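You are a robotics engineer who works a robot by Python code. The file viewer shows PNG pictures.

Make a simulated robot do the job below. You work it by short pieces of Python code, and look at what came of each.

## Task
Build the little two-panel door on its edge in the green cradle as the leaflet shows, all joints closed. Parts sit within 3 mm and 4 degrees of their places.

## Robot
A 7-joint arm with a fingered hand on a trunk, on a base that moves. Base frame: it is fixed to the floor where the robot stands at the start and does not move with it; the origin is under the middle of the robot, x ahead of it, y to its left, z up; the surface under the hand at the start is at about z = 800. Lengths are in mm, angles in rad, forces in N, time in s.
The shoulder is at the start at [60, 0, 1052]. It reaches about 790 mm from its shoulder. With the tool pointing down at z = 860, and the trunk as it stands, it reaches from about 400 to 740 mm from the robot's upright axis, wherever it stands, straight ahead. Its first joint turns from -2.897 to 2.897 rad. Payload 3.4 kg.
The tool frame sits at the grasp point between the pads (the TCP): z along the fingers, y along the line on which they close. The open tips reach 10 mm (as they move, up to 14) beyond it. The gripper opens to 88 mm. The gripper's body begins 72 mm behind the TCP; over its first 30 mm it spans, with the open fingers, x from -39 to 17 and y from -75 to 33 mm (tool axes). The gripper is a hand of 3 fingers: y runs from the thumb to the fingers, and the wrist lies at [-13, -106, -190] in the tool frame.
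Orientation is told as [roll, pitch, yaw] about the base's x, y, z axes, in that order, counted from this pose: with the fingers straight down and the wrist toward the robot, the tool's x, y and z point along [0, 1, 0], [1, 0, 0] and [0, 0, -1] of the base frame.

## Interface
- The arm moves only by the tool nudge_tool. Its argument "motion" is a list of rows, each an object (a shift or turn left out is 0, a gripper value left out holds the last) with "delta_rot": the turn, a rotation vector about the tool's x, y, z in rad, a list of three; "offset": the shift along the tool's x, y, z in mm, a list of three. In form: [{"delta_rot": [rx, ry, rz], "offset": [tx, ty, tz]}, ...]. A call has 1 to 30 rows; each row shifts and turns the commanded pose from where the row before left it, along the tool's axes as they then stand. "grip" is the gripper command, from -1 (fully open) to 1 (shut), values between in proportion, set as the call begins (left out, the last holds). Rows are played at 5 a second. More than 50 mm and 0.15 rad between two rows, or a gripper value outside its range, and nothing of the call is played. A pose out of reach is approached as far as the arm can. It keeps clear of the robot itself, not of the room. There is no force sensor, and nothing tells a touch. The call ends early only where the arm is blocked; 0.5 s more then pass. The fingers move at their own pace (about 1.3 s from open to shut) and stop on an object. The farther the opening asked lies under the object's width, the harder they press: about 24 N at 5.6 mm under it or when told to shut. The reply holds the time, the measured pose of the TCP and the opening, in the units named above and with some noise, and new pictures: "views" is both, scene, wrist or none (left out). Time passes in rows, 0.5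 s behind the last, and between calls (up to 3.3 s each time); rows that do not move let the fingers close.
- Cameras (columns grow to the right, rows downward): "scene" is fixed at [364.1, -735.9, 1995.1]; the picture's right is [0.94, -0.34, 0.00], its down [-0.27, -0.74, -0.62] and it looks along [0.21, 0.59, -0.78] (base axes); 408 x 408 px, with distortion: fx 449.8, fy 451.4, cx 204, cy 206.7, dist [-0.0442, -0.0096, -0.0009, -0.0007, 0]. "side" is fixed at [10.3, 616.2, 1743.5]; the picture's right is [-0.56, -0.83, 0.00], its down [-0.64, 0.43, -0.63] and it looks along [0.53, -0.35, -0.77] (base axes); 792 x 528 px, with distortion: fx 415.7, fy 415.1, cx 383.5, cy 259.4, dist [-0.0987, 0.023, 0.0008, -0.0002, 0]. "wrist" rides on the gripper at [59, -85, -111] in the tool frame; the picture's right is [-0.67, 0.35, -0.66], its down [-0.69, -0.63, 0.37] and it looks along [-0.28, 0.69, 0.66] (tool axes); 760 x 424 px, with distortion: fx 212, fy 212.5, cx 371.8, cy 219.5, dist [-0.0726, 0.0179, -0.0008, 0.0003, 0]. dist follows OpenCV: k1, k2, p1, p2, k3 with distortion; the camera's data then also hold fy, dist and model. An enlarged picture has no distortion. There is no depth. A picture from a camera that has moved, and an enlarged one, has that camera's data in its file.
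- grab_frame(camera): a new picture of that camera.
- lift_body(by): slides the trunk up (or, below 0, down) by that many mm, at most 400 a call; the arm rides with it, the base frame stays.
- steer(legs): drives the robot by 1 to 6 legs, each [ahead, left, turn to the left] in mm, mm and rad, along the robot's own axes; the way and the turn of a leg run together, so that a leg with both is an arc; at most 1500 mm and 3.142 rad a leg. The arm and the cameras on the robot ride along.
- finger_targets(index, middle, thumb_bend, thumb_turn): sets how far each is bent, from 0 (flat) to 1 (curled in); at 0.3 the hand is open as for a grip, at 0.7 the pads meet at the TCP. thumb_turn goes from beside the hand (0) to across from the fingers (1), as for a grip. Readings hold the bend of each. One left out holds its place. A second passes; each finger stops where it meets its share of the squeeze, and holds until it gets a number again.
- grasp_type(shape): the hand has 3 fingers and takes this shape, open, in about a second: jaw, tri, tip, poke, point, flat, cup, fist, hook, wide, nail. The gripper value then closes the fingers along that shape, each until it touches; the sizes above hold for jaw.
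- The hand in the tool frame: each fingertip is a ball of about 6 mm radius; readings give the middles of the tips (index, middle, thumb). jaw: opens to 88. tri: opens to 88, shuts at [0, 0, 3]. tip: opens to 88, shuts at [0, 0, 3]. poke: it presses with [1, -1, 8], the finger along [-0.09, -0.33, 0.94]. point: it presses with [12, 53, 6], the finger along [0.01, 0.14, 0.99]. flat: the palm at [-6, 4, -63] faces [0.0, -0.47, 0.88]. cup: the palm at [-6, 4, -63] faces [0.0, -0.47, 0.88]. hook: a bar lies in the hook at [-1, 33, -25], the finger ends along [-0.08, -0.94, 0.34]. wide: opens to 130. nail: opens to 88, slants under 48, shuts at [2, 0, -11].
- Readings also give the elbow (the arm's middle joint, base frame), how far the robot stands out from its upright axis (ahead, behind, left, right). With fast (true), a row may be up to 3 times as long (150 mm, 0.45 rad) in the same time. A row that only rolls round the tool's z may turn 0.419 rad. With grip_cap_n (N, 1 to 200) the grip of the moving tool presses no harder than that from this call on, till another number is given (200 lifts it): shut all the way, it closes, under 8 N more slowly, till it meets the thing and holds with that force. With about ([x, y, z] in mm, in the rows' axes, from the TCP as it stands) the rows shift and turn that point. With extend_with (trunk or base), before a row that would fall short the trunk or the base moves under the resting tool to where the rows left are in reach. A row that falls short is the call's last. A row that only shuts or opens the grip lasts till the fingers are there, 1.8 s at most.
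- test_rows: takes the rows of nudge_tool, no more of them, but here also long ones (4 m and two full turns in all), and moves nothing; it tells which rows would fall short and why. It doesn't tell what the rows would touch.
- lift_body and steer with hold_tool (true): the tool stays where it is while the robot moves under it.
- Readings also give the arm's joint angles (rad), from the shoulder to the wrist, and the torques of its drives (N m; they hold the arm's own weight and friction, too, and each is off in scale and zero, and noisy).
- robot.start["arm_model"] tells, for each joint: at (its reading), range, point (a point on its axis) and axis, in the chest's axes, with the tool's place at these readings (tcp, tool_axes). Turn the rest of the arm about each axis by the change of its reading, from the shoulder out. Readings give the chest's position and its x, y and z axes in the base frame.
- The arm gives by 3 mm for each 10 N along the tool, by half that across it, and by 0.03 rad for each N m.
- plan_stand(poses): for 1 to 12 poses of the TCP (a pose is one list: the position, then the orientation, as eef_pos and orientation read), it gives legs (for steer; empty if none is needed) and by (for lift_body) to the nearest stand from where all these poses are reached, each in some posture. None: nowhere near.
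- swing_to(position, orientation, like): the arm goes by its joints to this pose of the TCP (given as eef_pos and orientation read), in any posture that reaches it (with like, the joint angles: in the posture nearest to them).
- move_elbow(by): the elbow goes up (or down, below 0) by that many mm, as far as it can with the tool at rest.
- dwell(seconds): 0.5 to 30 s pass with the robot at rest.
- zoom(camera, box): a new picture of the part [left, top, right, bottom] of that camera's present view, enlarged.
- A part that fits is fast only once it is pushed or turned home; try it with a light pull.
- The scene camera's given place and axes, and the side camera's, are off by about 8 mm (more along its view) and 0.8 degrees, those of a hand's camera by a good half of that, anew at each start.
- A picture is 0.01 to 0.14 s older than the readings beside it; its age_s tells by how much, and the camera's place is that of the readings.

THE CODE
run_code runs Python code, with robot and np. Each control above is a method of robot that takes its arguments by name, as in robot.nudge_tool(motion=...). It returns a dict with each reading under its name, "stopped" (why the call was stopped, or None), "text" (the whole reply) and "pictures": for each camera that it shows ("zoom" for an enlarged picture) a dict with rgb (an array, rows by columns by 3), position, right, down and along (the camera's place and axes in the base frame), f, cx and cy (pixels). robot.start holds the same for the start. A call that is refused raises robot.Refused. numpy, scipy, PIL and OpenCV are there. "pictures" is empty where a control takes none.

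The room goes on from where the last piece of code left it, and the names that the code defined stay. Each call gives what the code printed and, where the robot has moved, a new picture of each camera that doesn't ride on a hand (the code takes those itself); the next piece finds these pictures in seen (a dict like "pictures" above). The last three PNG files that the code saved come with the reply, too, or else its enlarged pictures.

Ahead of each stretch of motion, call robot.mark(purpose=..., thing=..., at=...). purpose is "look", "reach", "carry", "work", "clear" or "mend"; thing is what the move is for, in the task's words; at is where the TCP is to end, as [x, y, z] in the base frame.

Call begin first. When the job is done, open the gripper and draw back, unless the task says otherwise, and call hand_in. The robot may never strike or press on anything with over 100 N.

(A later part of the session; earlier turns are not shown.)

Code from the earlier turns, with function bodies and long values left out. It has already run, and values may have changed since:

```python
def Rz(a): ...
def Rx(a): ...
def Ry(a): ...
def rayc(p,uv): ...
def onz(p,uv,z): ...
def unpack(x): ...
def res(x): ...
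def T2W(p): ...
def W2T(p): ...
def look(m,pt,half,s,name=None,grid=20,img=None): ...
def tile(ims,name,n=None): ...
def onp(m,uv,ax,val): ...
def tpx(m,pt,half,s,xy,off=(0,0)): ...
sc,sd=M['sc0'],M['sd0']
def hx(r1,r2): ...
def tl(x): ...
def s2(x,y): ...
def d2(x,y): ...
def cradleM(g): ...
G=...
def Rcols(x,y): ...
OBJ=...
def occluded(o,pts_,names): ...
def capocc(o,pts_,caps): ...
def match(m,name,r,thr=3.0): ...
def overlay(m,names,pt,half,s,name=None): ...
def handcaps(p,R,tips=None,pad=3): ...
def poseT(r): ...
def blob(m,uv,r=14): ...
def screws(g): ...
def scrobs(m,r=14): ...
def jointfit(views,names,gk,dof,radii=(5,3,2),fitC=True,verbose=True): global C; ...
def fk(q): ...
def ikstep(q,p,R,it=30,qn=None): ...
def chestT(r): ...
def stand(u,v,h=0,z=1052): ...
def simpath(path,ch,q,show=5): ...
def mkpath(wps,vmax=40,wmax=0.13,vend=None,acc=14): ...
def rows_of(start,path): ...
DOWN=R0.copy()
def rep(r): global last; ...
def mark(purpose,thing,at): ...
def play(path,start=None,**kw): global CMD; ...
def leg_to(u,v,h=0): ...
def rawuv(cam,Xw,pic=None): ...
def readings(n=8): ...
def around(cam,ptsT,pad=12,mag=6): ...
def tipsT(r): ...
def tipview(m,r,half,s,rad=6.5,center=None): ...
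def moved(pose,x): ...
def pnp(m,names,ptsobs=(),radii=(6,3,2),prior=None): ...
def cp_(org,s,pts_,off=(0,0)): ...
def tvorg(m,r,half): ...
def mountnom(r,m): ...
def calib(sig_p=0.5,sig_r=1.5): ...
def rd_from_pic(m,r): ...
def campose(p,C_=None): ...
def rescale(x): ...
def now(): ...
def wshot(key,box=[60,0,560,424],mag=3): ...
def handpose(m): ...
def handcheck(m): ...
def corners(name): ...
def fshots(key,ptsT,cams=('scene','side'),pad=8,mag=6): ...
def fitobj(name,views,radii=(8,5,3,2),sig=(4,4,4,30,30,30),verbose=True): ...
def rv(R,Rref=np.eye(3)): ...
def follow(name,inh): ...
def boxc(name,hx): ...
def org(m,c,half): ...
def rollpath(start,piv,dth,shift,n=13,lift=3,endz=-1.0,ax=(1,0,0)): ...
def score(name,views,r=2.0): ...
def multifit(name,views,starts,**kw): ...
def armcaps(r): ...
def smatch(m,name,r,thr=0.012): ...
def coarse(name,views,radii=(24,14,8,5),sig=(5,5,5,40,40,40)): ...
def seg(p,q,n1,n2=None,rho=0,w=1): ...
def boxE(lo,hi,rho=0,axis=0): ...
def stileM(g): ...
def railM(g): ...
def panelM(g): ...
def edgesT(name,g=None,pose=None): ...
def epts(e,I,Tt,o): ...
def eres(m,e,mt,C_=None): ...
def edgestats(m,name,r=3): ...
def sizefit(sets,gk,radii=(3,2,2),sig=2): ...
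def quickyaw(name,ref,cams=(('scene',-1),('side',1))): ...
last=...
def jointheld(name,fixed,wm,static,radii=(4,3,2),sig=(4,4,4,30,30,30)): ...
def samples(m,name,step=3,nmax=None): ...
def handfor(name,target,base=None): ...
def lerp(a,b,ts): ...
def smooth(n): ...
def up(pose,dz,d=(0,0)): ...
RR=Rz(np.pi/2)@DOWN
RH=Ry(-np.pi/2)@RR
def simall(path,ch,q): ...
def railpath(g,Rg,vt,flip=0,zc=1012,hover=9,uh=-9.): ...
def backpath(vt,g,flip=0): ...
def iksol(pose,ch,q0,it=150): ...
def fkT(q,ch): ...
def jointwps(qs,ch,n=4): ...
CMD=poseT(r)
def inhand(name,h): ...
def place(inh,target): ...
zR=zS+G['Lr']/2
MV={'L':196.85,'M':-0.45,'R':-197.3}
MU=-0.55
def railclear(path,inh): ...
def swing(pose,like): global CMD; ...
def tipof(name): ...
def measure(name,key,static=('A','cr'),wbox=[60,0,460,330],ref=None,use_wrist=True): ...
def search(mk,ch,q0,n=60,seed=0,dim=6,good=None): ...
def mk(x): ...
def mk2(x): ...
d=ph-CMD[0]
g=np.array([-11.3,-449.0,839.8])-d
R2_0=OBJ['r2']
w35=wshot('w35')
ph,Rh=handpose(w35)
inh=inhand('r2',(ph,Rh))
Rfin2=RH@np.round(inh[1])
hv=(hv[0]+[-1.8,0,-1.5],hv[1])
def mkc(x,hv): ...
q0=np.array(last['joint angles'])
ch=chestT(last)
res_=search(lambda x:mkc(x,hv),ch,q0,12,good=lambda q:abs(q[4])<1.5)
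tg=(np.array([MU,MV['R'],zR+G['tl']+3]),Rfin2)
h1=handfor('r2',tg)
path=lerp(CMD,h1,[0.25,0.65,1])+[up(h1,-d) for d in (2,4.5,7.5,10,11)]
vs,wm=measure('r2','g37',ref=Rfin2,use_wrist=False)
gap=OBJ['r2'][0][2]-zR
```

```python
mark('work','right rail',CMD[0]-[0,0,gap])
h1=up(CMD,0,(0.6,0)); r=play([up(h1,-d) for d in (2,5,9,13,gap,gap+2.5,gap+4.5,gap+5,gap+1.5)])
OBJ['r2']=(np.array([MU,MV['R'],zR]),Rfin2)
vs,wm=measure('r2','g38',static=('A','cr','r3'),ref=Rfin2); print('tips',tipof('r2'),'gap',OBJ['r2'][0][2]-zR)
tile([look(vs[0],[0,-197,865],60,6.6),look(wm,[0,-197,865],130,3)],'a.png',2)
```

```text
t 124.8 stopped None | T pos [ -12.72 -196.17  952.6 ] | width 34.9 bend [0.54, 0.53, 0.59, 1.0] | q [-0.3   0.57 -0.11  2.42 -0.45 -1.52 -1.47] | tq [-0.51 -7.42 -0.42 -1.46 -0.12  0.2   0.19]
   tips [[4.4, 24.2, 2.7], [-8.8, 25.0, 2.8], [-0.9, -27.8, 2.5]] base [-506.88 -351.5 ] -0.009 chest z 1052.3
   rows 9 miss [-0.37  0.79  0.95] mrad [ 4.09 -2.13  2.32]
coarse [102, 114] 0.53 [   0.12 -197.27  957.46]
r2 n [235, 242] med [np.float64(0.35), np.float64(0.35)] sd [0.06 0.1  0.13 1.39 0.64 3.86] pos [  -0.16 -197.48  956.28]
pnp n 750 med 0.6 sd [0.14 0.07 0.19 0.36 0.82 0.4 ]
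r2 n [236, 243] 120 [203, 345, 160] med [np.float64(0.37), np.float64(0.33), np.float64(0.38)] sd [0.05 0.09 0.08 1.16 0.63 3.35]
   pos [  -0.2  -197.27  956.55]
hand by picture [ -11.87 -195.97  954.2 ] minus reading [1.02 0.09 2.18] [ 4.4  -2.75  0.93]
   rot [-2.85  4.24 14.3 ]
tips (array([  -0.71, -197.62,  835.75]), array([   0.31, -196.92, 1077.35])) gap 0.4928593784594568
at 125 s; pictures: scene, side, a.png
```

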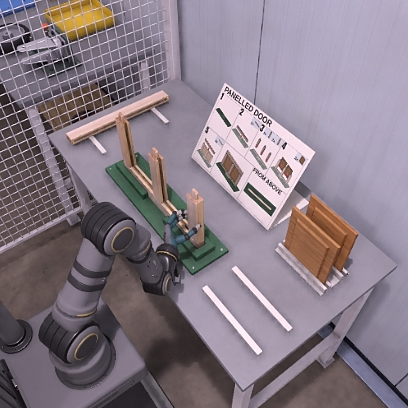

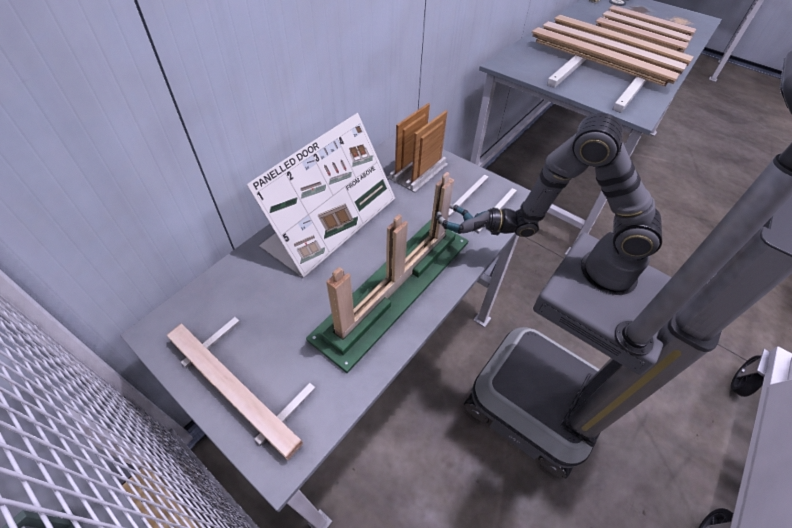

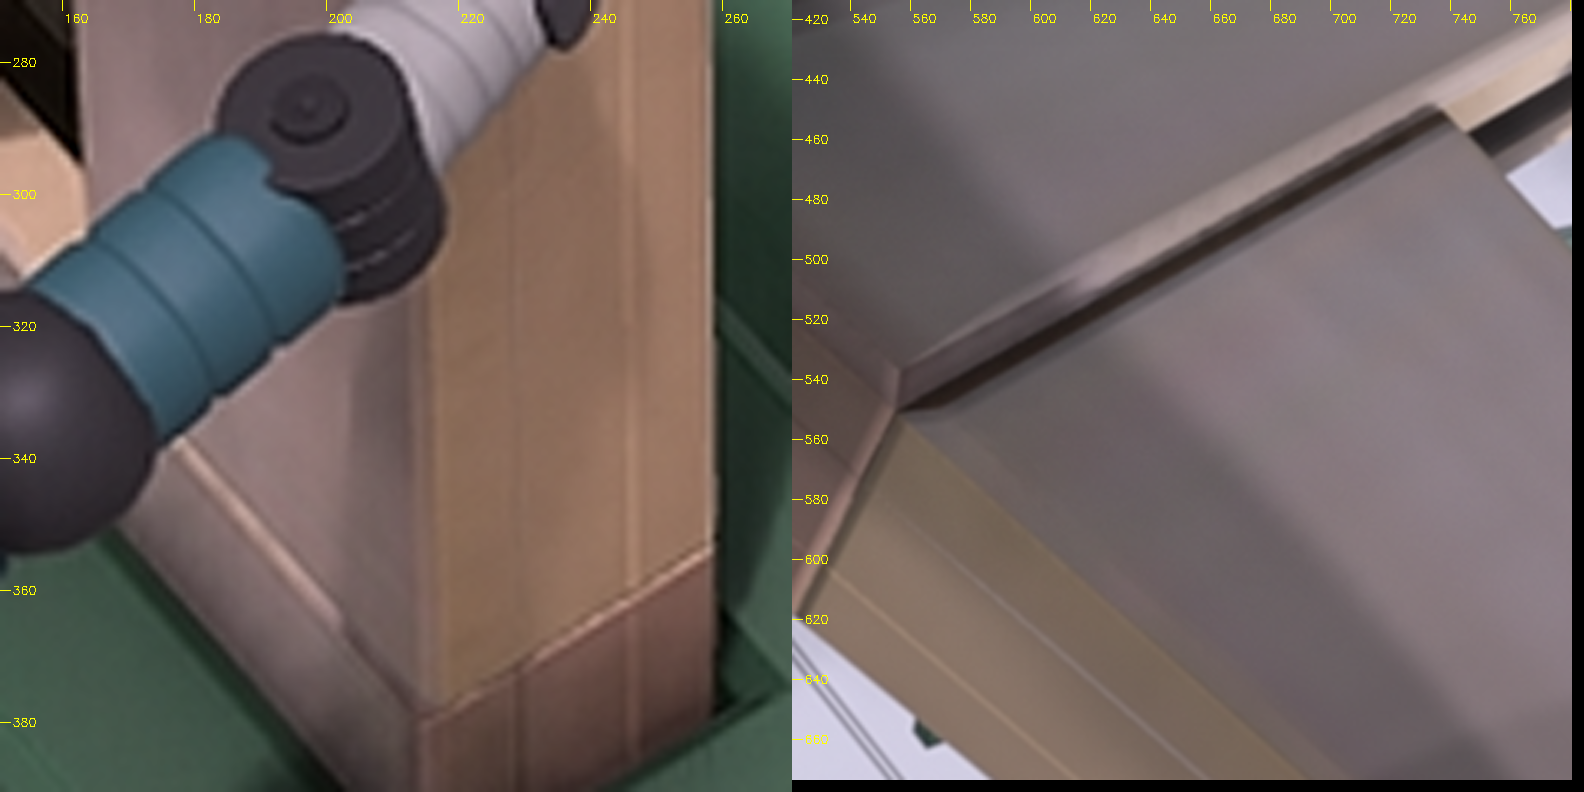

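```python
keep=dict(OBJ)
sets=sizefit([[n,OBJ[n],[sc,sd]] for n in ('p1','p2')],['pw','pt','prho'],radii=(3,2,2))
for n,pose,_ in sets: print(n,pose[0],rv(pose[1]),'top',pose[0]+pose[1]@[0,0,G['ph']/2]); OBJ[n]=pose
tile([overlay(sc,['p1','p2'],[215,-530,1000],60,6),overlay(sd,['p1','p2'],[215,-370,1000],60,6),overlay(sc,['p1','p2'],[215,-530,825],60,6),overlay(sd,['p1','p2'],[215,-370,825],60,6)],'a.png',2)
ch=chestT(last); q0=np.array(last['joint angles']); p,R=CMD
ch3=stand(-380,-265,0,1115)
preP=(np.array([214.6,-449.7,1052.]),DOWN)
pre0=(ch[0]+ch[1]@(preP[0]-ch3[0]),ch[1]@preP[1]); print(pre0[0])
head=[(p+[0,0,1],R),(p+[0,0,1.5],R)]
path=head+mkpath([head[-1],(p+[-24,-2,8],Ry(0.06)@R),(np.array([-34,-290,1005.]),Ry(-np.radians(70))@RR)],vmax=35,vend=10)
Q,e,EL=simall(path,ch,q0); print(e,Q[:,3].max(),Q[-1]); print(np.array([a for a,b in path]).round())
qb_,e=iksol(pre0,ch,[0.4,0.5,0,1.6,0,0.9,-0.3]); print(qb_,e)
for a,b in jointwps([Q[-1],qb_],ch,10): print(a.round(),b[:,2])
print(robot.test_rows(motion=rows_of(CMD,path))['text'])
```

```text
3 0.148 {'pw': 175.05, 'pt': 15.46, 'prho': 11.6}
2 0.146 {'pw': 175.28, 'pt': 15.68, 'prho': 11.97}
2 0.144 {'pw': 175.32, 'pt': 15.72, 'prho': 12.05}
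p1 [ 214.58 -449.34  916.49] [0.68 1.02 4.07] top [ 214.69 -449.41 1019.68]
p2 [ 284.27 -449.43  916.85] [-1.49  2.    1.79] top [ 284.48 -449.27 1020.04]
[  85.54 -534.08  989.81]
10.874551328924458 2.56563 [-0.08 -0.   -0.27  2.52 -1.14 -0.95 -0.77]
[[ -12. -197.  953.]
 [ -12. -197.  953.]
 [ -24. -197.  955.]
 [ -36. -202.  963.]
 [ -36. -224.  978.]
 [ -35. -254.  991.]
 [ -35. -276. 1000.]
 [ -34. -290. 1005.]]
[ 0.55  0.57  0.18  1.36  0.27  0.64 -0.6 ] 4.723150242384901e-05
[   9. -341. 1008.] [ 0.91 -0.21 -0.37]
[  40. -392. 1011.] [ 0.83 -0.39 -0.41]
[  60. -439. 1012.] [ 0.71 -0.53 -0.46]
[  72. -479. 1010.] [ 0.57 -0.62 -0.54]
[  78. -511. 1005.] [ 0.43 -0.64 -0.63]
[  79. -534.  998.] [ 0.29 -0.61 -0.73]
[  79. -546.  990.] [ 0.18 -0.52 -0.83]
[  80. -549.  984.] [ 0.09 -0.38 -0.92]
[  82. -544.  983.] [ 0.03 -0.2  -0.98]
[  86. -534.  990.] [ 0. -0. -1.]
would fall short: row 5, 6, 7 (row 5: joint 4 at its end (1 is at the shoulder); short by 19.0 mm and 0.087 rad; another posture of the arm reaches the last pose; with extend_with the robot looks for a place from which the rows are in reach)
fingertips at the last pose, as now bent (base frame): [[591.0, -52.0, 999.0], [596.0, -50.0, 1012.0], [608.0, -101.0, 1005.0]]
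at 125 s; pictures: scene, side, a.png
```

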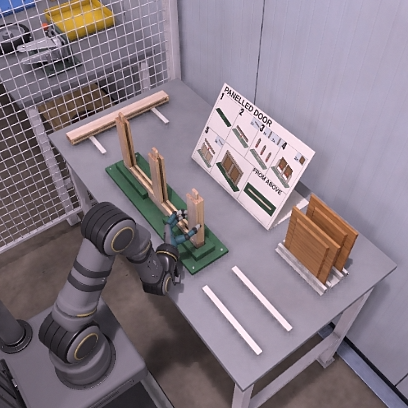

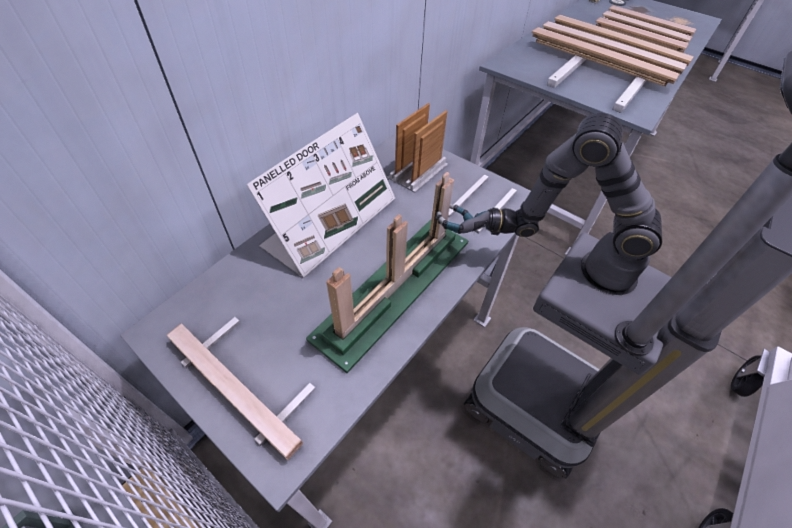

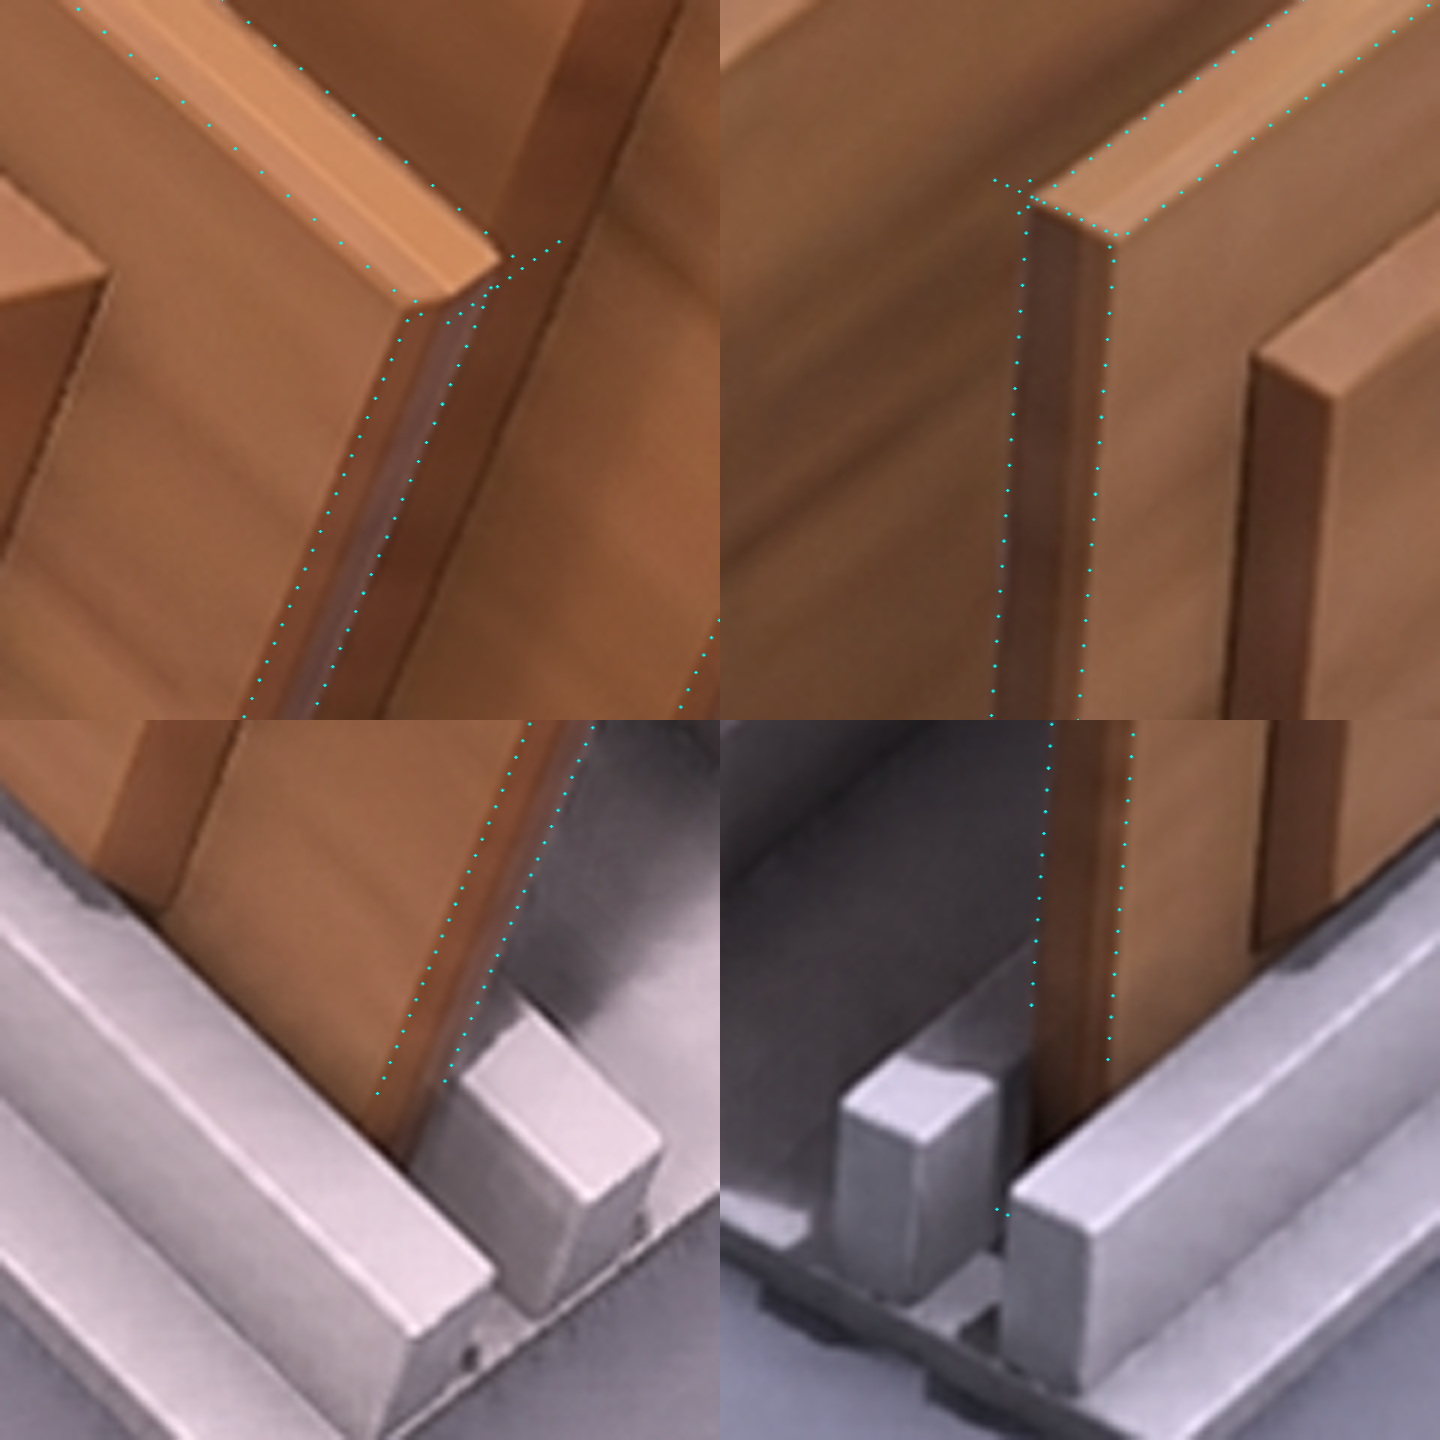

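```python
import inspect
G.update(pw=169.5,pt=8.7,prho=2)
OBJ['p1']=keep['p1']; OBJ['p2']=keep['p2']
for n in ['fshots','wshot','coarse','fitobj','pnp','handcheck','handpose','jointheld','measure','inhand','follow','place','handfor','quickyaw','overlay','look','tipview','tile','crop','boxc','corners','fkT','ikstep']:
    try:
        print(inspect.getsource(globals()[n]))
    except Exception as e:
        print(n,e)
```

```text
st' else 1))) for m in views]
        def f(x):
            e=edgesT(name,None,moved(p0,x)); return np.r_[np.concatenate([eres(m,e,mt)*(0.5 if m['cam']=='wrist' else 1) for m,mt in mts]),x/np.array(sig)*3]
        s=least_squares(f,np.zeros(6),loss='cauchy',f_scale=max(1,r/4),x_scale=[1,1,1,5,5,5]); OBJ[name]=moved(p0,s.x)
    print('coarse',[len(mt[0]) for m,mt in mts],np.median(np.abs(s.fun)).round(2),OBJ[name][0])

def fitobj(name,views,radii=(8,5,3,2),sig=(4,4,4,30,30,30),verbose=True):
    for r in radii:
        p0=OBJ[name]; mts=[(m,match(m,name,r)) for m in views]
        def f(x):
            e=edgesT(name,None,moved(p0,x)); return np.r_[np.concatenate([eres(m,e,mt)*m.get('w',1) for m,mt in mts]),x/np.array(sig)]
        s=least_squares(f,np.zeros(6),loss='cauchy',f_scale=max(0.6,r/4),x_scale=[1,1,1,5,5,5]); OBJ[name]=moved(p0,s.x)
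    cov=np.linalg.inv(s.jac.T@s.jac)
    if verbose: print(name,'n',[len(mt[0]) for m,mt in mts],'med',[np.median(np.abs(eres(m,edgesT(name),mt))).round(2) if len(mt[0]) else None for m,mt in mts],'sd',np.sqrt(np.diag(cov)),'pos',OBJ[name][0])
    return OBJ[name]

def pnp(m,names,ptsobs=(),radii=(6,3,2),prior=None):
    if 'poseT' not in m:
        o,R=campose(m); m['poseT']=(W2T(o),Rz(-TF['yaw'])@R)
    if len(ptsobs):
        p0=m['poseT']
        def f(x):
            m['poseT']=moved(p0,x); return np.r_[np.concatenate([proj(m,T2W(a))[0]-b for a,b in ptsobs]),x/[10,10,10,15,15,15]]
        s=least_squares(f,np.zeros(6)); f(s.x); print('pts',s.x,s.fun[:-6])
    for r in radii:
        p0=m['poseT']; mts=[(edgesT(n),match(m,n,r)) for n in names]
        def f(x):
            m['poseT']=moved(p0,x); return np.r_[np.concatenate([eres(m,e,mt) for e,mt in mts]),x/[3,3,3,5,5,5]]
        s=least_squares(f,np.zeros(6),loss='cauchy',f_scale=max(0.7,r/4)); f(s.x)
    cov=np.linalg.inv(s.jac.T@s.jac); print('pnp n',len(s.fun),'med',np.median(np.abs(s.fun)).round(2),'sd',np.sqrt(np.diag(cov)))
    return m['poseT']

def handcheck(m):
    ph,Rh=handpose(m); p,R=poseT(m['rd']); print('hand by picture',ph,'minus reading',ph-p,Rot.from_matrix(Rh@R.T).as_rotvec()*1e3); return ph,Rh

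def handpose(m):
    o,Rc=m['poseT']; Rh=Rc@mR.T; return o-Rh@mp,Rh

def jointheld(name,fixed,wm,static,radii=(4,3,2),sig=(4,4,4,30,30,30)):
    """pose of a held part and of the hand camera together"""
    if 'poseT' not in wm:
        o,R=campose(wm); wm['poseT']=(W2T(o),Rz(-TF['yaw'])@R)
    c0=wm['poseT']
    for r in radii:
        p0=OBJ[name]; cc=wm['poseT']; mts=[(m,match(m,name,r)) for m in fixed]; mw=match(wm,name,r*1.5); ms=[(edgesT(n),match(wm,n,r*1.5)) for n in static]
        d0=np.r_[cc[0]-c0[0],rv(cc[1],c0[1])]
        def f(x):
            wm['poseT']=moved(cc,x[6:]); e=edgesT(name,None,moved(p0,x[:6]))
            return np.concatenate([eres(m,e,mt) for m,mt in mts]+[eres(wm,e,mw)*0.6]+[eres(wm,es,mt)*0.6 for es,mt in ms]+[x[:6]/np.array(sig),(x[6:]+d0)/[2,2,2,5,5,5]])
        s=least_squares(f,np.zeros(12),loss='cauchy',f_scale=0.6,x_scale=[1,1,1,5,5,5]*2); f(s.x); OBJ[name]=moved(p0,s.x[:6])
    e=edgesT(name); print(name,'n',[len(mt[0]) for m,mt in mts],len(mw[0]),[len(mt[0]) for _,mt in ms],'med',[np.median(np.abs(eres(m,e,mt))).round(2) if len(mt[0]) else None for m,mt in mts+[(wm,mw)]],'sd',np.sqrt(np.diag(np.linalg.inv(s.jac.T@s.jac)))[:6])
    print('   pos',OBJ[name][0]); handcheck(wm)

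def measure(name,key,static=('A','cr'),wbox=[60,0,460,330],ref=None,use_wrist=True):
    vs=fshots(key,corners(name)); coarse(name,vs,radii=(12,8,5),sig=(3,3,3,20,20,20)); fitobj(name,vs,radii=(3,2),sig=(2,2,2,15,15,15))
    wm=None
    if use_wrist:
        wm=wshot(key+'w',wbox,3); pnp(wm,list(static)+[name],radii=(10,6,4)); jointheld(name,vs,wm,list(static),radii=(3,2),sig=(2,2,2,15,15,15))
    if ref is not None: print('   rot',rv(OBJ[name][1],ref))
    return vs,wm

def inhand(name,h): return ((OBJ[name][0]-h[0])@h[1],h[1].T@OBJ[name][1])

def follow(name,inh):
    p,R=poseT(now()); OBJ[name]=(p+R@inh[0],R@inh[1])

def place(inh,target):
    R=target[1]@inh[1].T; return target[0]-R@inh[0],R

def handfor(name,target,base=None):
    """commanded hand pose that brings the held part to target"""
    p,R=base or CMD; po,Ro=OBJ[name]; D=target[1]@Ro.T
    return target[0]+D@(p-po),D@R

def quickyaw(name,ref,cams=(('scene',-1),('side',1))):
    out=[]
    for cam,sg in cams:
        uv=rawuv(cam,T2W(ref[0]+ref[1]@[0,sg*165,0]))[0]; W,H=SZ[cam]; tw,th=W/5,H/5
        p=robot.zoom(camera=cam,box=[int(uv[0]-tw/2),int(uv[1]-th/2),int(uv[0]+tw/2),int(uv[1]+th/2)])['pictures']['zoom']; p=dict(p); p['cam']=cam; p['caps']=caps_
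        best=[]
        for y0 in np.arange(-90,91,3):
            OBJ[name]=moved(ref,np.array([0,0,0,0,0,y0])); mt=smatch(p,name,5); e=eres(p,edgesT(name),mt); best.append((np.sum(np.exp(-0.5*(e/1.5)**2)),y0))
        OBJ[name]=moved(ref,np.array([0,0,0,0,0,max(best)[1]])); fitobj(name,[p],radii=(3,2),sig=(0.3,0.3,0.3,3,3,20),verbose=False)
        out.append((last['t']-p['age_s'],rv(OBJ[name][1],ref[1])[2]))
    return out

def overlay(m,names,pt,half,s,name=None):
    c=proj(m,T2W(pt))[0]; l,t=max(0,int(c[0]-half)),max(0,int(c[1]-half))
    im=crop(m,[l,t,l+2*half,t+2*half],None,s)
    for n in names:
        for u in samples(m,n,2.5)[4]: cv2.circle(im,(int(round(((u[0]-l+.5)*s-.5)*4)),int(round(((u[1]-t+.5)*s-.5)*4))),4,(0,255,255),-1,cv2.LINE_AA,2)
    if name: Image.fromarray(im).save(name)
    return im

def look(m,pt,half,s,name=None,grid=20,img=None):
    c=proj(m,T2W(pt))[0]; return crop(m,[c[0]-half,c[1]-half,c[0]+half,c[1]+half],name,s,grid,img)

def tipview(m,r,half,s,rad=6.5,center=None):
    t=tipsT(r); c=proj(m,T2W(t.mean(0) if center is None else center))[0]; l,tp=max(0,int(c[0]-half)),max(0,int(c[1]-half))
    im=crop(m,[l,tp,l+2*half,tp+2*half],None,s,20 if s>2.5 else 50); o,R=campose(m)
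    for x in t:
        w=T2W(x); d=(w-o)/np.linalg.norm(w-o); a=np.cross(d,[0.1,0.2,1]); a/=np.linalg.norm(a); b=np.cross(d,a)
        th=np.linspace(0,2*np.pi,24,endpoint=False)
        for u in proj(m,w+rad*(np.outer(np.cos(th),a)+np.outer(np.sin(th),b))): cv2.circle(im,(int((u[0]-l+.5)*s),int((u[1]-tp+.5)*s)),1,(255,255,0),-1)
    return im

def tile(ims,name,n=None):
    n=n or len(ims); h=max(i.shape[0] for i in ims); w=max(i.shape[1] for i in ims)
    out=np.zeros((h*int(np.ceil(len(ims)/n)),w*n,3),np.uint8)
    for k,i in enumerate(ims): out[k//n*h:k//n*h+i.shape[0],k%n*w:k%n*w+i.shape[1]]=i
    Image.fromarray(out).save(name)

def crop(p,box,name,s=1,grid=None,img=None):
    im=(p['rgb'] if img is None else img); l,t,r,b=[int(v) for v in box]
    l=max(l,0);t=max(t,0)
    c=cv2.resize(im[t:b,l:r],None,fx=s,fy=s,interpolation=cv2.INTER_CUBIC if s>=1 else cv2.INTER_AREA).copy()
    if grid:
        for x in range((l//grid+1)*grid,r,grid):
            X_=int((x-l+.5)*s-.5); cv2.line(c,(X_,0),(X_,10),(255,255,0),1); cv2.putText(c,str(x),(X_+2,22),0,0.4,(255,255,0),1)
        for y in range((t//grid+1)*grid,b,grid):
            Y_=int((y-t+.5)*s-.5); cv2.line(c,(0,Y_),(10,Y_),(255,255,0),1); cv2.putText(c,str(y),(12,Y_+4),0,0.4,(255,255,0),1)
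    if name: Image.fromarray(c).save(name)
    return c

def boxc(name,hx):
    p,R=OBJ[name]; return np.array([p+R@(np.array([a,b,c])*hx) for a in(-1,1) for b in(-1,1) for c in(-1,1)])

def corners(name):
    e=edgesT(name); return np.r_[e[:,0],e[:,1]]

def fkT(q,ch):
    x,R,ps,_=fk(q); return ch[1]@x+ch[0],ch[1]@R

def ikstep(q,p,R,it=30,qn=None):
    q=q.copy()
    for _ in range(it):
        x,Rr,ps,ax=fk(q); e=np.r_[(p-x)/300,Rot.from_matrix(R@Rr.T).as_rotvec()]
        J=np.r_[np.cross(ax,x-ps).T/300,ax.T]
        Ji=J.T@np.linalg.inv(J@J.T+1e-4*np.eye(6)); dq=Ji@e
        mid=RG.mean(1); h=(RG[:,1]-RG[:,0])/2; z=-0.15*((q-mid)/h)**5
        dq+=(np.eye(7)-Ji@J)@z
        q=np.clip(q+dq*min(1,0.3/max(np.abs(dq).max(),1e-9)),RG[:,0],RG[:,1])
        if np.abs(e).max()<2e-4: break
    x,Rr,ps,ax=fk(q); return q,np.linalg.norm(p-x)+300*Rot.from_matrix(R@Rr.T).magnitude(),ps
at 125 s; pictures: none, as the robot has not moved
```

```python
from PIL import Image
for c in ['scene','side','wrist']:
    p=robot.grab_frame(camera=c)['pictures'][c]
    im=Image.fromarray(p['rgb']); 
    if c=='scene': im=im.resize((816,816),Image.LANCZOS)
    im.save(f'/tmp/cur_{c}.png')
print(last['joint angles'], robot.start['arm_model'])
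```

```text
[-0.298, 0.569, -0.11, 2.424, -0.447, -1.518, -1.473] {'at': [-1.26083, 0.0946, -0.05411, 1.50744, -0.61244, 1.32959, 1.29416], 'range': [[-2.86234, 2.86234], [-1.46608, 2.05949], [-2.56563, 2.56563], [0.03491, 2.56563], [-2.86234, 2.86234], [-2.00713, 2.00713], [-3.00197, 3.00197]], 'point': [[60.6, -1.0, -153.2], [60.7, -1.1, 0.3], [63.0, 5.8, 78.1], [80.5, 53.9, 256.3], [116.1, 147.8, 287.5], [191.3, 345.1, 281.1], [233.4, 345.1, 225.2]], 'axis': [[-0.0007, 0.0011, -1.0], [-0.9524, 0.305, 0.001], [0.0295, 0.089, 0.9956], [-0.9346, 0.3558, -0.0041], [0.3558, 0.9341, -0.0304], [-0.7687, 0.2739, -0.578], [0.6012, 0.0008, -0.7991]], 'slides': [False, False, False, False, False, False, False], 'tcp': [297.0, 357.9, 91.2], 'tool_axes': [[0.0002, 1.0, 0.0011], [1.0, -0.0002, -0.0008], [-0.0008, 0.0011, -1.0]]}
at 125 s; pictures: cur_scene.png, cur_side.png, cur_wrist.png
```

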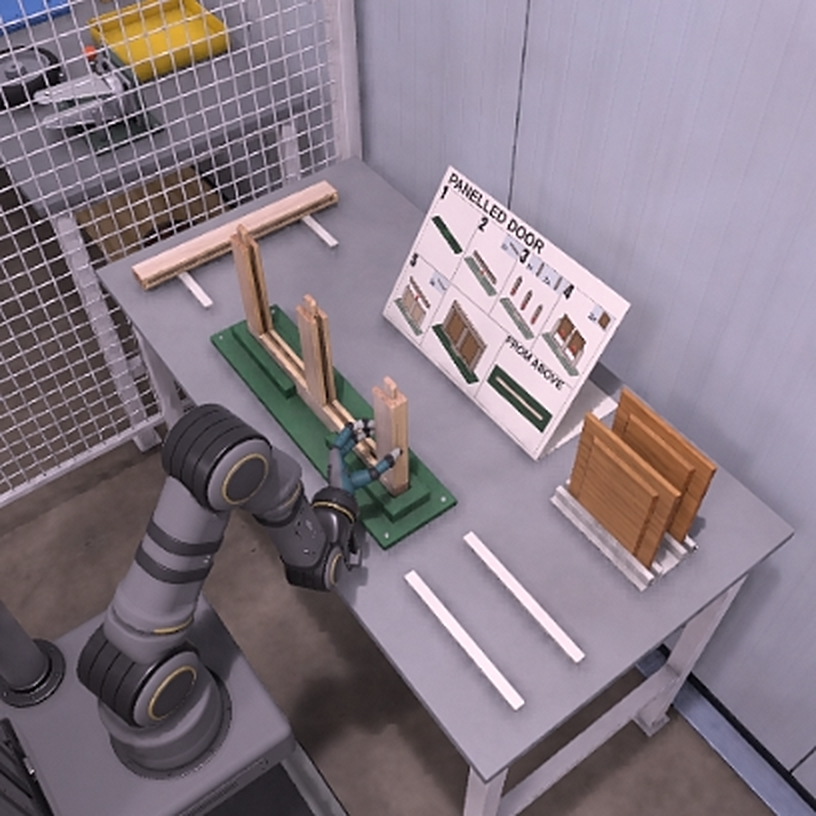

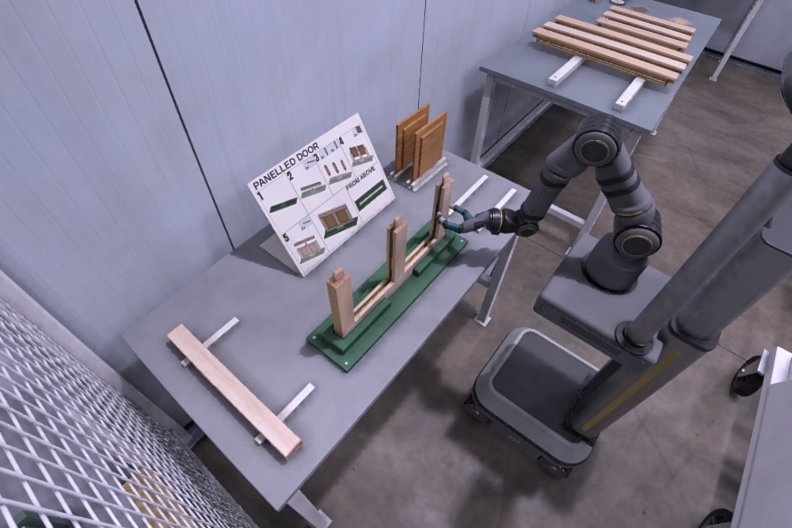

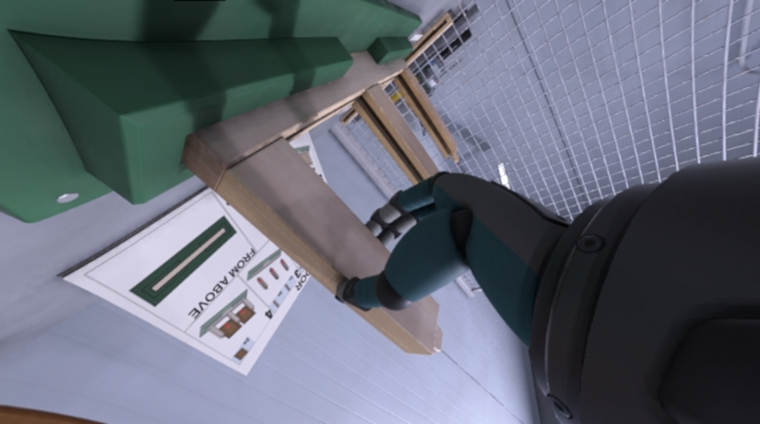

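```python
ch=chestT(last); q0=np.array(last['joint angles'])
pre0=(np.array([85.5,-534,990.]),DOWN)
qg,e=iksol(pre0,ch,[0.55,0.57,0.18,1.36,0.27,0.64,-0.6]); print(qg,e)
HP=np.array([[5,49,2],[-9,50,3],[0,-50,1],[0,62,-25],[0,-57,-40],[0,33,-72],[-39,-75,-80],[17,-75,-80],[59,-85,-111],[75,-85,-111],[-13,-106,-190]],float)
def clear_rail(pose):
    P=pose[0]+HP@pose[1].T
    d=[]
    for v in (197.2,-0.4,-197.3):
        lo=np.array([-14.3,v-22.5,861]);hi=np.array([13.3,v+22.5,1077])
        d.append(np.linalg.norm(np.maximum(0,np.maximum(lo-P,P-hi)),axis=1).min())
    return min(d),P[:,2].min()
for tgt in [(-32,-197,952,0),(-36,-205,970,15),(-40,-215,990,30),(-40,-240,1000,35),(-40,-260,1010,45)]:
    Rr=Ry(np.radians(tgt[3]))@CMD[1]
    path=mkpath([CMD,(np.array([-30,-197,953.]),Ry(np.radians(tgt[3]*0.15))@CMD[1]),(np.array(tgt[:3],float),Rr)])
    Q,e,EL=simall(path,ch,q0); q1=Q[-1]
    cl=[clear_rail(fkT(q1+(qg-q1)*t,ch)) for t in np.linspace(0,1,21)]
    print(tgt,len(path),'err %.1f'%e,q1.round(2),'swing clr',np.round([c[0] for c in cl][:12]),'zmin',round(min(c[1] for c in cl)))
    print('   ',[fkT(q1+(qg-q1)*t,ch)[0].round().tolist() for t in np.linspace(0,1,7)])
```

```text
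[ 0.56  0.57  0.18  1.36  0.27  0.64 -0.61] 5.1096922074223677e-05
(-32, -197, 952, 0) 2 err 0.0 [-0.29  0.55 -0.09  2.49 -0.43 -1.55 -1.51] swing clr [ 31.  10.   6.  12.   4.  24.  51.  78. 105. 131. 154. 161.] zmin 868
    [[-32.0, -197.0, 952.0], [43.0, -262.0, 928.0], [92.0, -339.0, 915.0], [115.0, -413.0, 913.0], [117.0, -472.0, 922.0], [105.0, -511.0, 947.0], [85.0, -534.0, 990.0]]
(-36, -205, 970, 15) 5 err 0.0 [-0.27  0.23 -0.11  2.56 -0.55 -1.12 -1.23] swing clr [ 26.   0.   0.   7.  19.  38.  61.  85. 110. 135. 158. 163.] zmin 918
    [[-36.0, -205.0, 970.0], [32.0, -277.0, 958.0], [74.0, -353.0, 951.0], [94.0, -421.0, 948.0], [98.0, -473.0, 951.0], [94.0, -510.0, 964.0], [85.0, -534.0, 990.0]]
(-40, -215, 990, 30) 7 err 0.0 [-0.24 -0.01 -0.13  2.51 -0.9  -0.73 -0.74] swing clr [ 21.   0.   0.   6.  35.  55.  78. 102. 126. 149. 165. 169.] zmin 972
    [[-40.0, -215.0, 990.0], [26.0, -294.0, 995.0], [64.0, -371.0, 995.0], [81.0, -436.0, 990.0], [85.0, -484.0, 983.0], [85.0, -515.0, 981.0], [85.0, -534.0, 990.0]]
(-40, -240, 1000, 35) 8 err 0.0 [-0.19 -0.07 -0.18  2.47 -1.21 -0.69 -0.44] swing clr [ 18.   0.   3.  29.  62.  83. 106. 130. 153. 176. 184. 188.] zmin 984
    [[-40.0, -240.0, 1000.0], [29.0, -321.0, 1014.0], [67.0, -400.0, 1018.0], [81.0, -464.0, 1012.0], [83.0, -507.0, 999.0], [82.0, -528.0, 988.0], [85.0, -534.0, 990.0]]
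(-40, -260, 1010, 45) 9 err 0.0 [-0.15 -0.09 -0.21  2.34 -1.66 -0.68  0.06] swing clr [ 17.  10.  18.  46.  78. 101. 126. 152. 176. 190. 195. 200.] zmin 987
    [[-40.0, -260.0, 1010.0], [38.0, -334.0, 1039.0], [80.0, -415.0, 1052.0], [93.0, -484.0, 1044.0], [89.0, -528.0, 1022.0], [83.0, -542.0, 998.0], [85.0, -534.0, 990.0]]
at 125 s; pictures: none, as the robot has not moved
```

```python
res=[]
import itertools
for u1,(v2,z2,a2),(v3,z3,a3) in itertools.product([-32],[(-215,985,25),(-225,990,30),(-220,1000,25),(-230,1005,35)],[(-280,1020,45),(-290,1010,50),(-290,1030,40),(-300,1020,45)]):
    W=[CMD,(np.array([u1,-197,957.]),Ry(np.radians(5))@CMD[1]),(np.array([-38,v2,z2],float),Ry(np.radians(a2))@CMD[1]),(np.array([-32,v3,z3],float),Ry(np.radians(a3))@CMD[1])]
    path=mkpath(W,vend=20)
    Q,e,EL=simall(path,ch,q0); q1=Q[-1]
    cl=[clear_rail(fkT(q1+(qg-q1)*t,ch))[0] for t in np.linspace(0,1,31)]
    print((v2,z2,a2),(v3,z3,a3),len(path),'err %.1f'%e,'J4max %.2f'%Q[:,3].max(),'step %.2f'%np.abs(np.diff(Q,axis=0)).max(),q1.round(2),'path clr',np.round([clear_rail(p)[0] for p in path]),'swing clr',round(min(cl)))
```

```text
(-215, 985, 25) (-280, 1020, 45) 8 err 0.0 J4max 2.56 step 0.37 [-0.13 -0.07 -0.25  2.29 -1.74 -0.74  0.11] path clr [28. 31. 29. 24. 18. 15. 12. 14.] swing clr 14
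(-215, 985, 25) (-290, 1010, 50) 9 err 0.0 J4max 2.56 step 0.36 [-0.11 -0.03 -0.27  2.24 -1.85 -0.79  0.24] path clr [28. 31. 30. 25. 19. 16. 14. 12. 22.] swing clr 22
(-215, 985, 25) (-290, 1030, 40) 8 err 0.0 J4max 2.56 step 0.37 [-0.11 -0.11 -0.27  2.33 -1.66 -0.76 -0.03] path clr [28. 31. 30. 25. 19. 15. 12. 22.] swing clr 22
(-215, 985, 25) (-300, 1020, 45) 8 err 0.0 J4max 2.56 step 0.39 [-0.09 -0.06 -0.29  2.28 -1.77 -0.8   0.1 ] path clr [28. 31. 29. 24. 17. 15. 14. 32.] swing clr 32
(-225, 990, 30) (-280, 1020, 45) 8 err 0.0 J4max 2.56 step 0.36 [-0.13 -0.07 -0.25  2.29 -1.74 -0.74  0.11] path clr [28. 31. 29. 23. 18. 16. 12. 14.] swing clr 14
(-225, 990, 30) (-290, 1010, 50) 9 err 0.0 J4max 2.56 step 0.36 [-0.11 -0.03 -0.27  2.24 -1.85 -0.79  0.24] path clr [28. 31. 29. 24. 18. 16. 14. 12. 22.] swing clr 22
(-225, 990, 30) (-290, 1030, 40) 8 err 0.0 J4max 2.56 step 0.37 [-0.11 -0.11 -0.27  2.33 -1.66 -0.76 -0.03] path clr [28. 31. 29. 24. 18. 15. 12. 22.] swing clr 22
(-225, 990, 30) (-300, 1020, 45) 8 err 0.0 J4max 2.56 step 0.39 [-0.09 -0.06 -0.29  2.28 -1.77 -0.8   0.1 ] path clr [28. 31. 29. 23. 17. 15. 14. 32.] swing clr 32
(-220, 1000, 25) (-280, 1020, 45) 8 err 0.8 J4max 2.57 step 0.36 [-0.13 -0.07 -0.26  2.29 -1.74 -0.74  0.11] path clr [28. 31. 28. 22. 17. 15. 12. 14.] swing clr 14
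(-220, 1000, 25) (-290, 1010, 50) 9 err 0.1 J4max 2.57 step 0.34 [-0.12 -0.03 -0.28  2.24 -1.85 -0.79  0.24] path clr [28. 31. 29. 23. 17. 16. 14. 12. 22.] swing clr 22
(-220, 1000, 25) (-290, 1030, 40) 8 err 1.6 J4max 2.57 step 0.35 [-0.12 -0.11 -0.28  2.33 -1.66 -0.76 -0.03] path clr [27. 31. 30. 24. 18. 15. 12. 22.] swing clr 22
(-220, 1000, 25) (-300, 1020, 45) 8 err 0.7 J4max 2.57 step 0.37 [-0.1  -0.06 -0.29  2.28 -1.77 -0.8   0.1 ] path clr [28. 31. 29. 22. 17. 15. 14. 32.] swing clr 32
(-230, 1005, 35) (-280, 1020, 45) 8 err 0.0 J4max 2.56 step 0.37 [-0.13 -0.07 -0.26  2.29 -1.74 -0.74  0.11] path clr [28. 31. 30. 25. 18. 16. 13. 14.] swing clr 14
(-230, 1005, 35) (-290, 1010, 50) 9 err 0.0 J4max 2.56 step 0.35 [-0.12 -0.03 -0.28  2.24 -1.85 -0.79  0.24] path clr [28. 31. 30. 25. 19. 16. 15. 12. 22.] swing clr 22
(-230, 1005, 35) (-290, 1030, 40) 8 err 0.0 J4max 2.56 step 0.39 [-0.12 -0.11 -0.28  2.33 -1.66 -0.76 -0.03] path clr [28. 31. 29. 24. 18. 16. 12. 22.] swing clr 22
(-230, 1005, 35) (-300, 1020, 45) 9 err 0.0 J4max 2.56 step 0.37 [-0.1  -0.06 -0.29  2.28 -1.77 -0.8   0.1 ] path clr [27. 31. 30. 26. 20. 16. 15. 14. 32.] swing clr 32
at 125 s; pictures: none, as the robot has not moved
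```

```python
def PR(u,v,z,a): return (np.array([u,v,z],float),Ry(np.radians(a))@CMD[1])
W=[CMD,PR(-21,-197,953,8),PR(-31,-198,960,26),PR(-37,-235,995,40),PR(-32,-298,1020,47)]
path=mkpath(W,vend=20)
Q,e,EL=simall(path,ch,q0); q1=Q[-1]
print(len(path),e); 
for p,q in zip(path,Q[1:]): print(p[0].round(),q.round(2),round(clear_rail(p)[0]))
cl=[clear_rail(fkT(q1+(qg-q1)*t,ch))[0] for t in np.linspace(0,1,31)]; print(np.round(cl))
t=robot.test_rows(motion=rows_of(CMD,path)); print(t['text'])
```

```text
9 0.005624807930065262
[ -15. -197.  952.] [-0.29  0.53 -0.1   2.44 -0.45 -1.47 -1.45] 27
[ -20. -197.  953.] [-0.29  0.46 -0.1   2.48 -0.46 -1.36 -1.39] 27
[ -25. -197.  954.] [-0.29  0.35 -0.1   2.51 -0.5  -1.19 -1.28] 28
[ -28. -197.  957.] [-0.28  0.24 -0.1   2.51 -0.57 -1.01 -1.14] 28
[ -32. -199.  962.] [-0.27  0.14 -0.09  2.49 -0.7  -0.83 -0.94] 28
[ -36. -217.  981.] [-0.22  0.01 -0.12  2.46 -1.03 -0.68 -0.58] 16
[ -37. -245. 1001.] [-0.17 -0.06 -0.17  2.39 -1.45 -0.66 -0.15] 14
[ -35. -275. 1013.] [-0.11 -0.07 -0.23  2.31 -1.7  -0.73  0.07] 13
[ -32. -298. 1020.] [-0.08 -0.05 -0.26  2.25 -1.82 -0.8   0.17] 30
[ 30.  30.  39.  53.  70.  91. 113. 129. 145. 161. 178. 194. 210. 216. 219. 221. 224. 226. 228. 230. 231. 232. 233. 234. 234. 235. 235. 236. 237. 238. 240.]
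every row is in reach
fingertips at the last pose, as now bent (base frame): [[593.0, -60.0, 1014.0], [602.0, -56.0, 1024.0], [611.0, -108.0, 1018.0]]
at 125 s; pictures: scene, side
```

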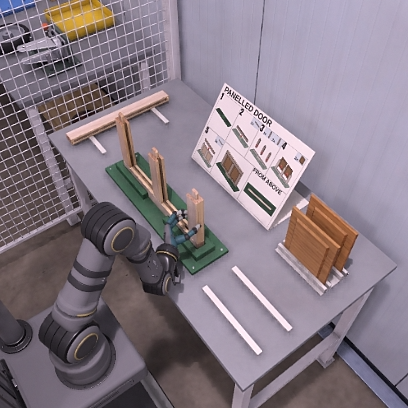

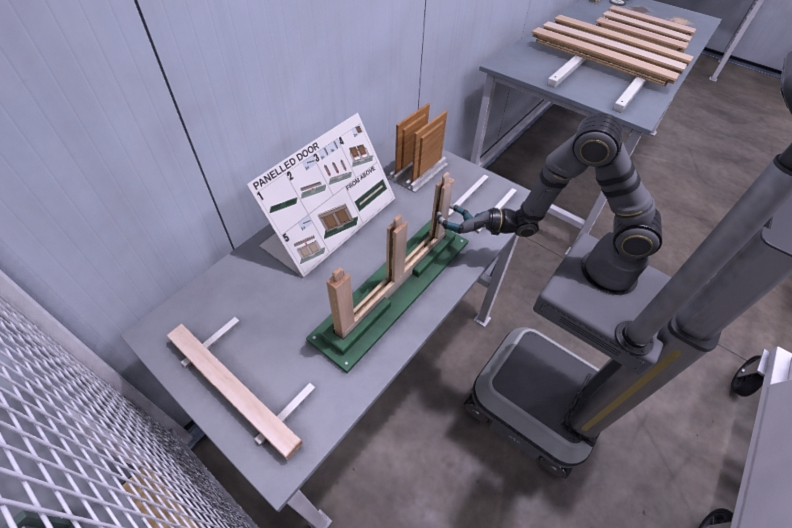

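```python
mark('clear','right rail',path[-1][0])
r=play([CMD,CMD]+path,grip=-0.3,grip_cap_n=200)
q1=np.array(r['joint angles']); ch=chestT(r)
qg,e=iksol(pre0,ch,qg)
cl=[clear_rail(fkT(q1+(qg-q1)*t,ch))[0] for t in np.linspace(0,1,31)]; print(np.round(cl))
```

```text
t 129.3 stopped None | T pos [ -32.95 -295.76 1020.9 ] | width 57.7 bend [0.44, 0.44, 0.43, 0.99] | q [-0.09 -0.06 -0.27  2.25 -1.83 -0.8   0.18] | tq [-0.04 -5.27 -0.23 -5.66  0.4  -0.32  0.  ]
   tips [[4.7, 34.9, 2.3], [-9.4, 34.3, 3.0], [-0.1, -34.6, 2.8]] base [-506.88 -351.5 ] -0.009 chest z 1052.3
   rows 11 miss [-0.95  2.24  0.9 ] mrad [-4.27 -1.5   2.72]
[ 28.  29.  38.  51.  69.  90. 111. 128. 144. 161. 177. 193. 209. 215. 218. 220. 223. 225. 227. 229. 230. 232. 232. 233. 234. 234. 235. 236. 237. 238. 240.]
at 129 s; pictures: scene, side
```

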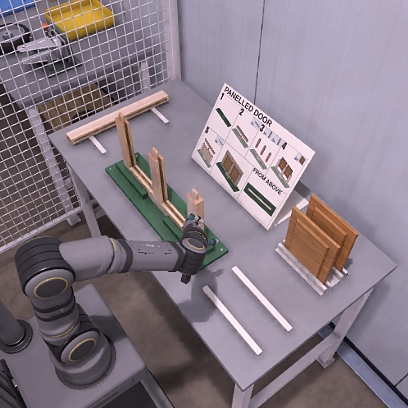

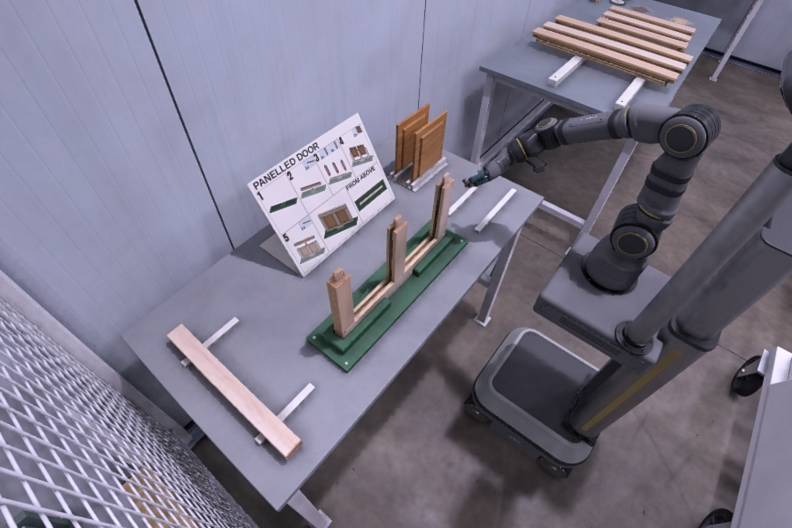

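```python
def D_(u,v,z,R=None): return (np.array([u,v,z],float),DOWN if R is None else R)
for st in [(-380,-265),(-392,-265),(-380,-250),(-375,-280)]:
    chs=stand(st[0],st[1],0,1116)
    qs,e=iksol(D_(214,-449,1053),chs,qg)
    out=[]
    for W in [[D_(214,-449,1053),D_(214,-449,1004),D_(214,-449,1045),D_(150,-380,1200),D_(70,-200,1285),D_(0,98,1282),D_(0,98,1044)],
              [D_(0,98,1100),D_(100,-200,1120),D_(284,-449,1060),D_(284,-449,1004),D_(284,-449,1045),D_(270,-445,1130),D_(230,-430,1230),D_(100,-250,1285),D_(0,-99,1282),D_(0,-99,1044)]]:
        path=mkpath(W); Q,e,EL=simall(path,chs,qs); qs=Q[-1]
        print(st,len(path),'err %.1f'%e,'J4min %.2f'%Q[:,3].min(),'J6 range',Q[:,5].min().round(2),Q[:,5].max().round(2),'step %.2f'%np.abs(np.diff(Q,axis=0)).max(),Q[-1].round(2))
```

```text
(-380, -265) 29 err 0.0 J4min 0.98 J6 range 0.54 1.62 step 0.24 [-0.38  0.46  0.79  1.71 -1.09  1.05  1.63]
(-380, -265) 43 err 0.0 J4min 0.57 J6 range 0.45 1.24 step 0.24 [ 0.34 -0.3   0.89  2.34 -0.25  0.45  0.78]
(-392, -265) 29 err 0.0 J4min 0.93 J6 range 0.56 1.6 step 0.21 [-0.44  0.45  0.69  1.68 -1.05  1.01  1.59]
(-392, -265) 43 err 4.9 J4min 0.39 J6 range 0.46 1.33 step 0.32 [ 0.33 -0.23  0.87  2.31 -0.37  0.46  0.86]
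(-380, -250) 29 err 0.0 J4min 1.06 J6 range 0.56 1.59 step 0.25 [-0.29  0.42  0.85  1.78 -1.09  1.03  1.64]
(-380, -250) 43 err 0.0 J4min 0.44 J6 range 0.43 1.29 step 0.26 [ 0.35 -0.34  0.84  2.38 -0.15  0.43  0.65]
(-375, -280) 29 err 0.0 J4min 0.90 J6 range 0.51 1.66 step 0.25 [-0.45  0.49  0.76  1.66 -1.09  1.08  1.64]
(-375, -280) 43 err 0.0 J4min 0.72 J6 range 0.48 1.2 step 0.21 [ 0.32 -0.28  0.93  2.32 -0.32  0.48  0.89]
at 129 s; pictures: none, as the robot has not moved
```

```python
pre0=D_(82,-526,992)
ch=chestT(last); qg,e=iksol(pre0,ch,qg)
mark('reach','near panel',[214,-449.6,1055])
r=swing(pre0,qg)
r=rep(robot.lift_body(by=63))
r=rep(robot.steer(legs=[leg_to(-377,-275,0)])); CMD=poseT(r); print(rv(CMD[1],DOWN))
```

```text
t 132.1 stopped None | T pos [  82.16 -526.18  991.5 ] | width 57.7 bend [0.44, 0.44, 0.43, 0.99] | q [ 0.54  0.54  0.17  1.4   0.28  0.63 -0.6 ] | tq [ -0.26 -11.56   0.19  -6.04   0.23  -0.31   0.01]
   tips [[4.7, 34.9, 2.3], [-9.4, 34.3, 3.0], [-0.1, -34.6, 2.8]] base [-506.85 -351.4 ] -0.009 chest z 1053.2
   miss [ 0.16 -0.18 -0.5 ] [2.   0.   0.93]
t 133.4 stopped None | T pos [  82.44 -525.95 1054.7 ] | width 57.7 bend [0.44, 0.44, 0.43, 0.99] | q [ 0.55  0.54  0.18  1.4   0.27  0.63 -0.6 ] | tq [ -0.13 -12.61   0.48  -5.88   0.16  -0.3    0.08]
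   tips [[4.7, 34.9, 2.3], [-9.4, 34.3, 3.0], [-0.1, -34.6, 2.8]] base [-506.76 -351.43] -0.009 chest z 1114.8
t 135.1 stopped None | T pos [ 213.86 -446.53 1055.  ] | width 57.7 bend [0.44, 0.44, 0.43, 0.99] | q [ 0.55  0.54  0.18  1.4   0.27  0.63 -0.6 ] | tq [ -0.15 -11.96   0.43  -5.94   0.16  -0.4    0.04]
   tips [[4.7, 34.9, 2.3], [-9.4, 34.3, 3.0], [-0.1, -34.6, 2.8]] base [-375.81 -270.09] 0.003 chest z 1115.7
[-1.    1.    3.93]
at 135 s; pictures: scene, side
```

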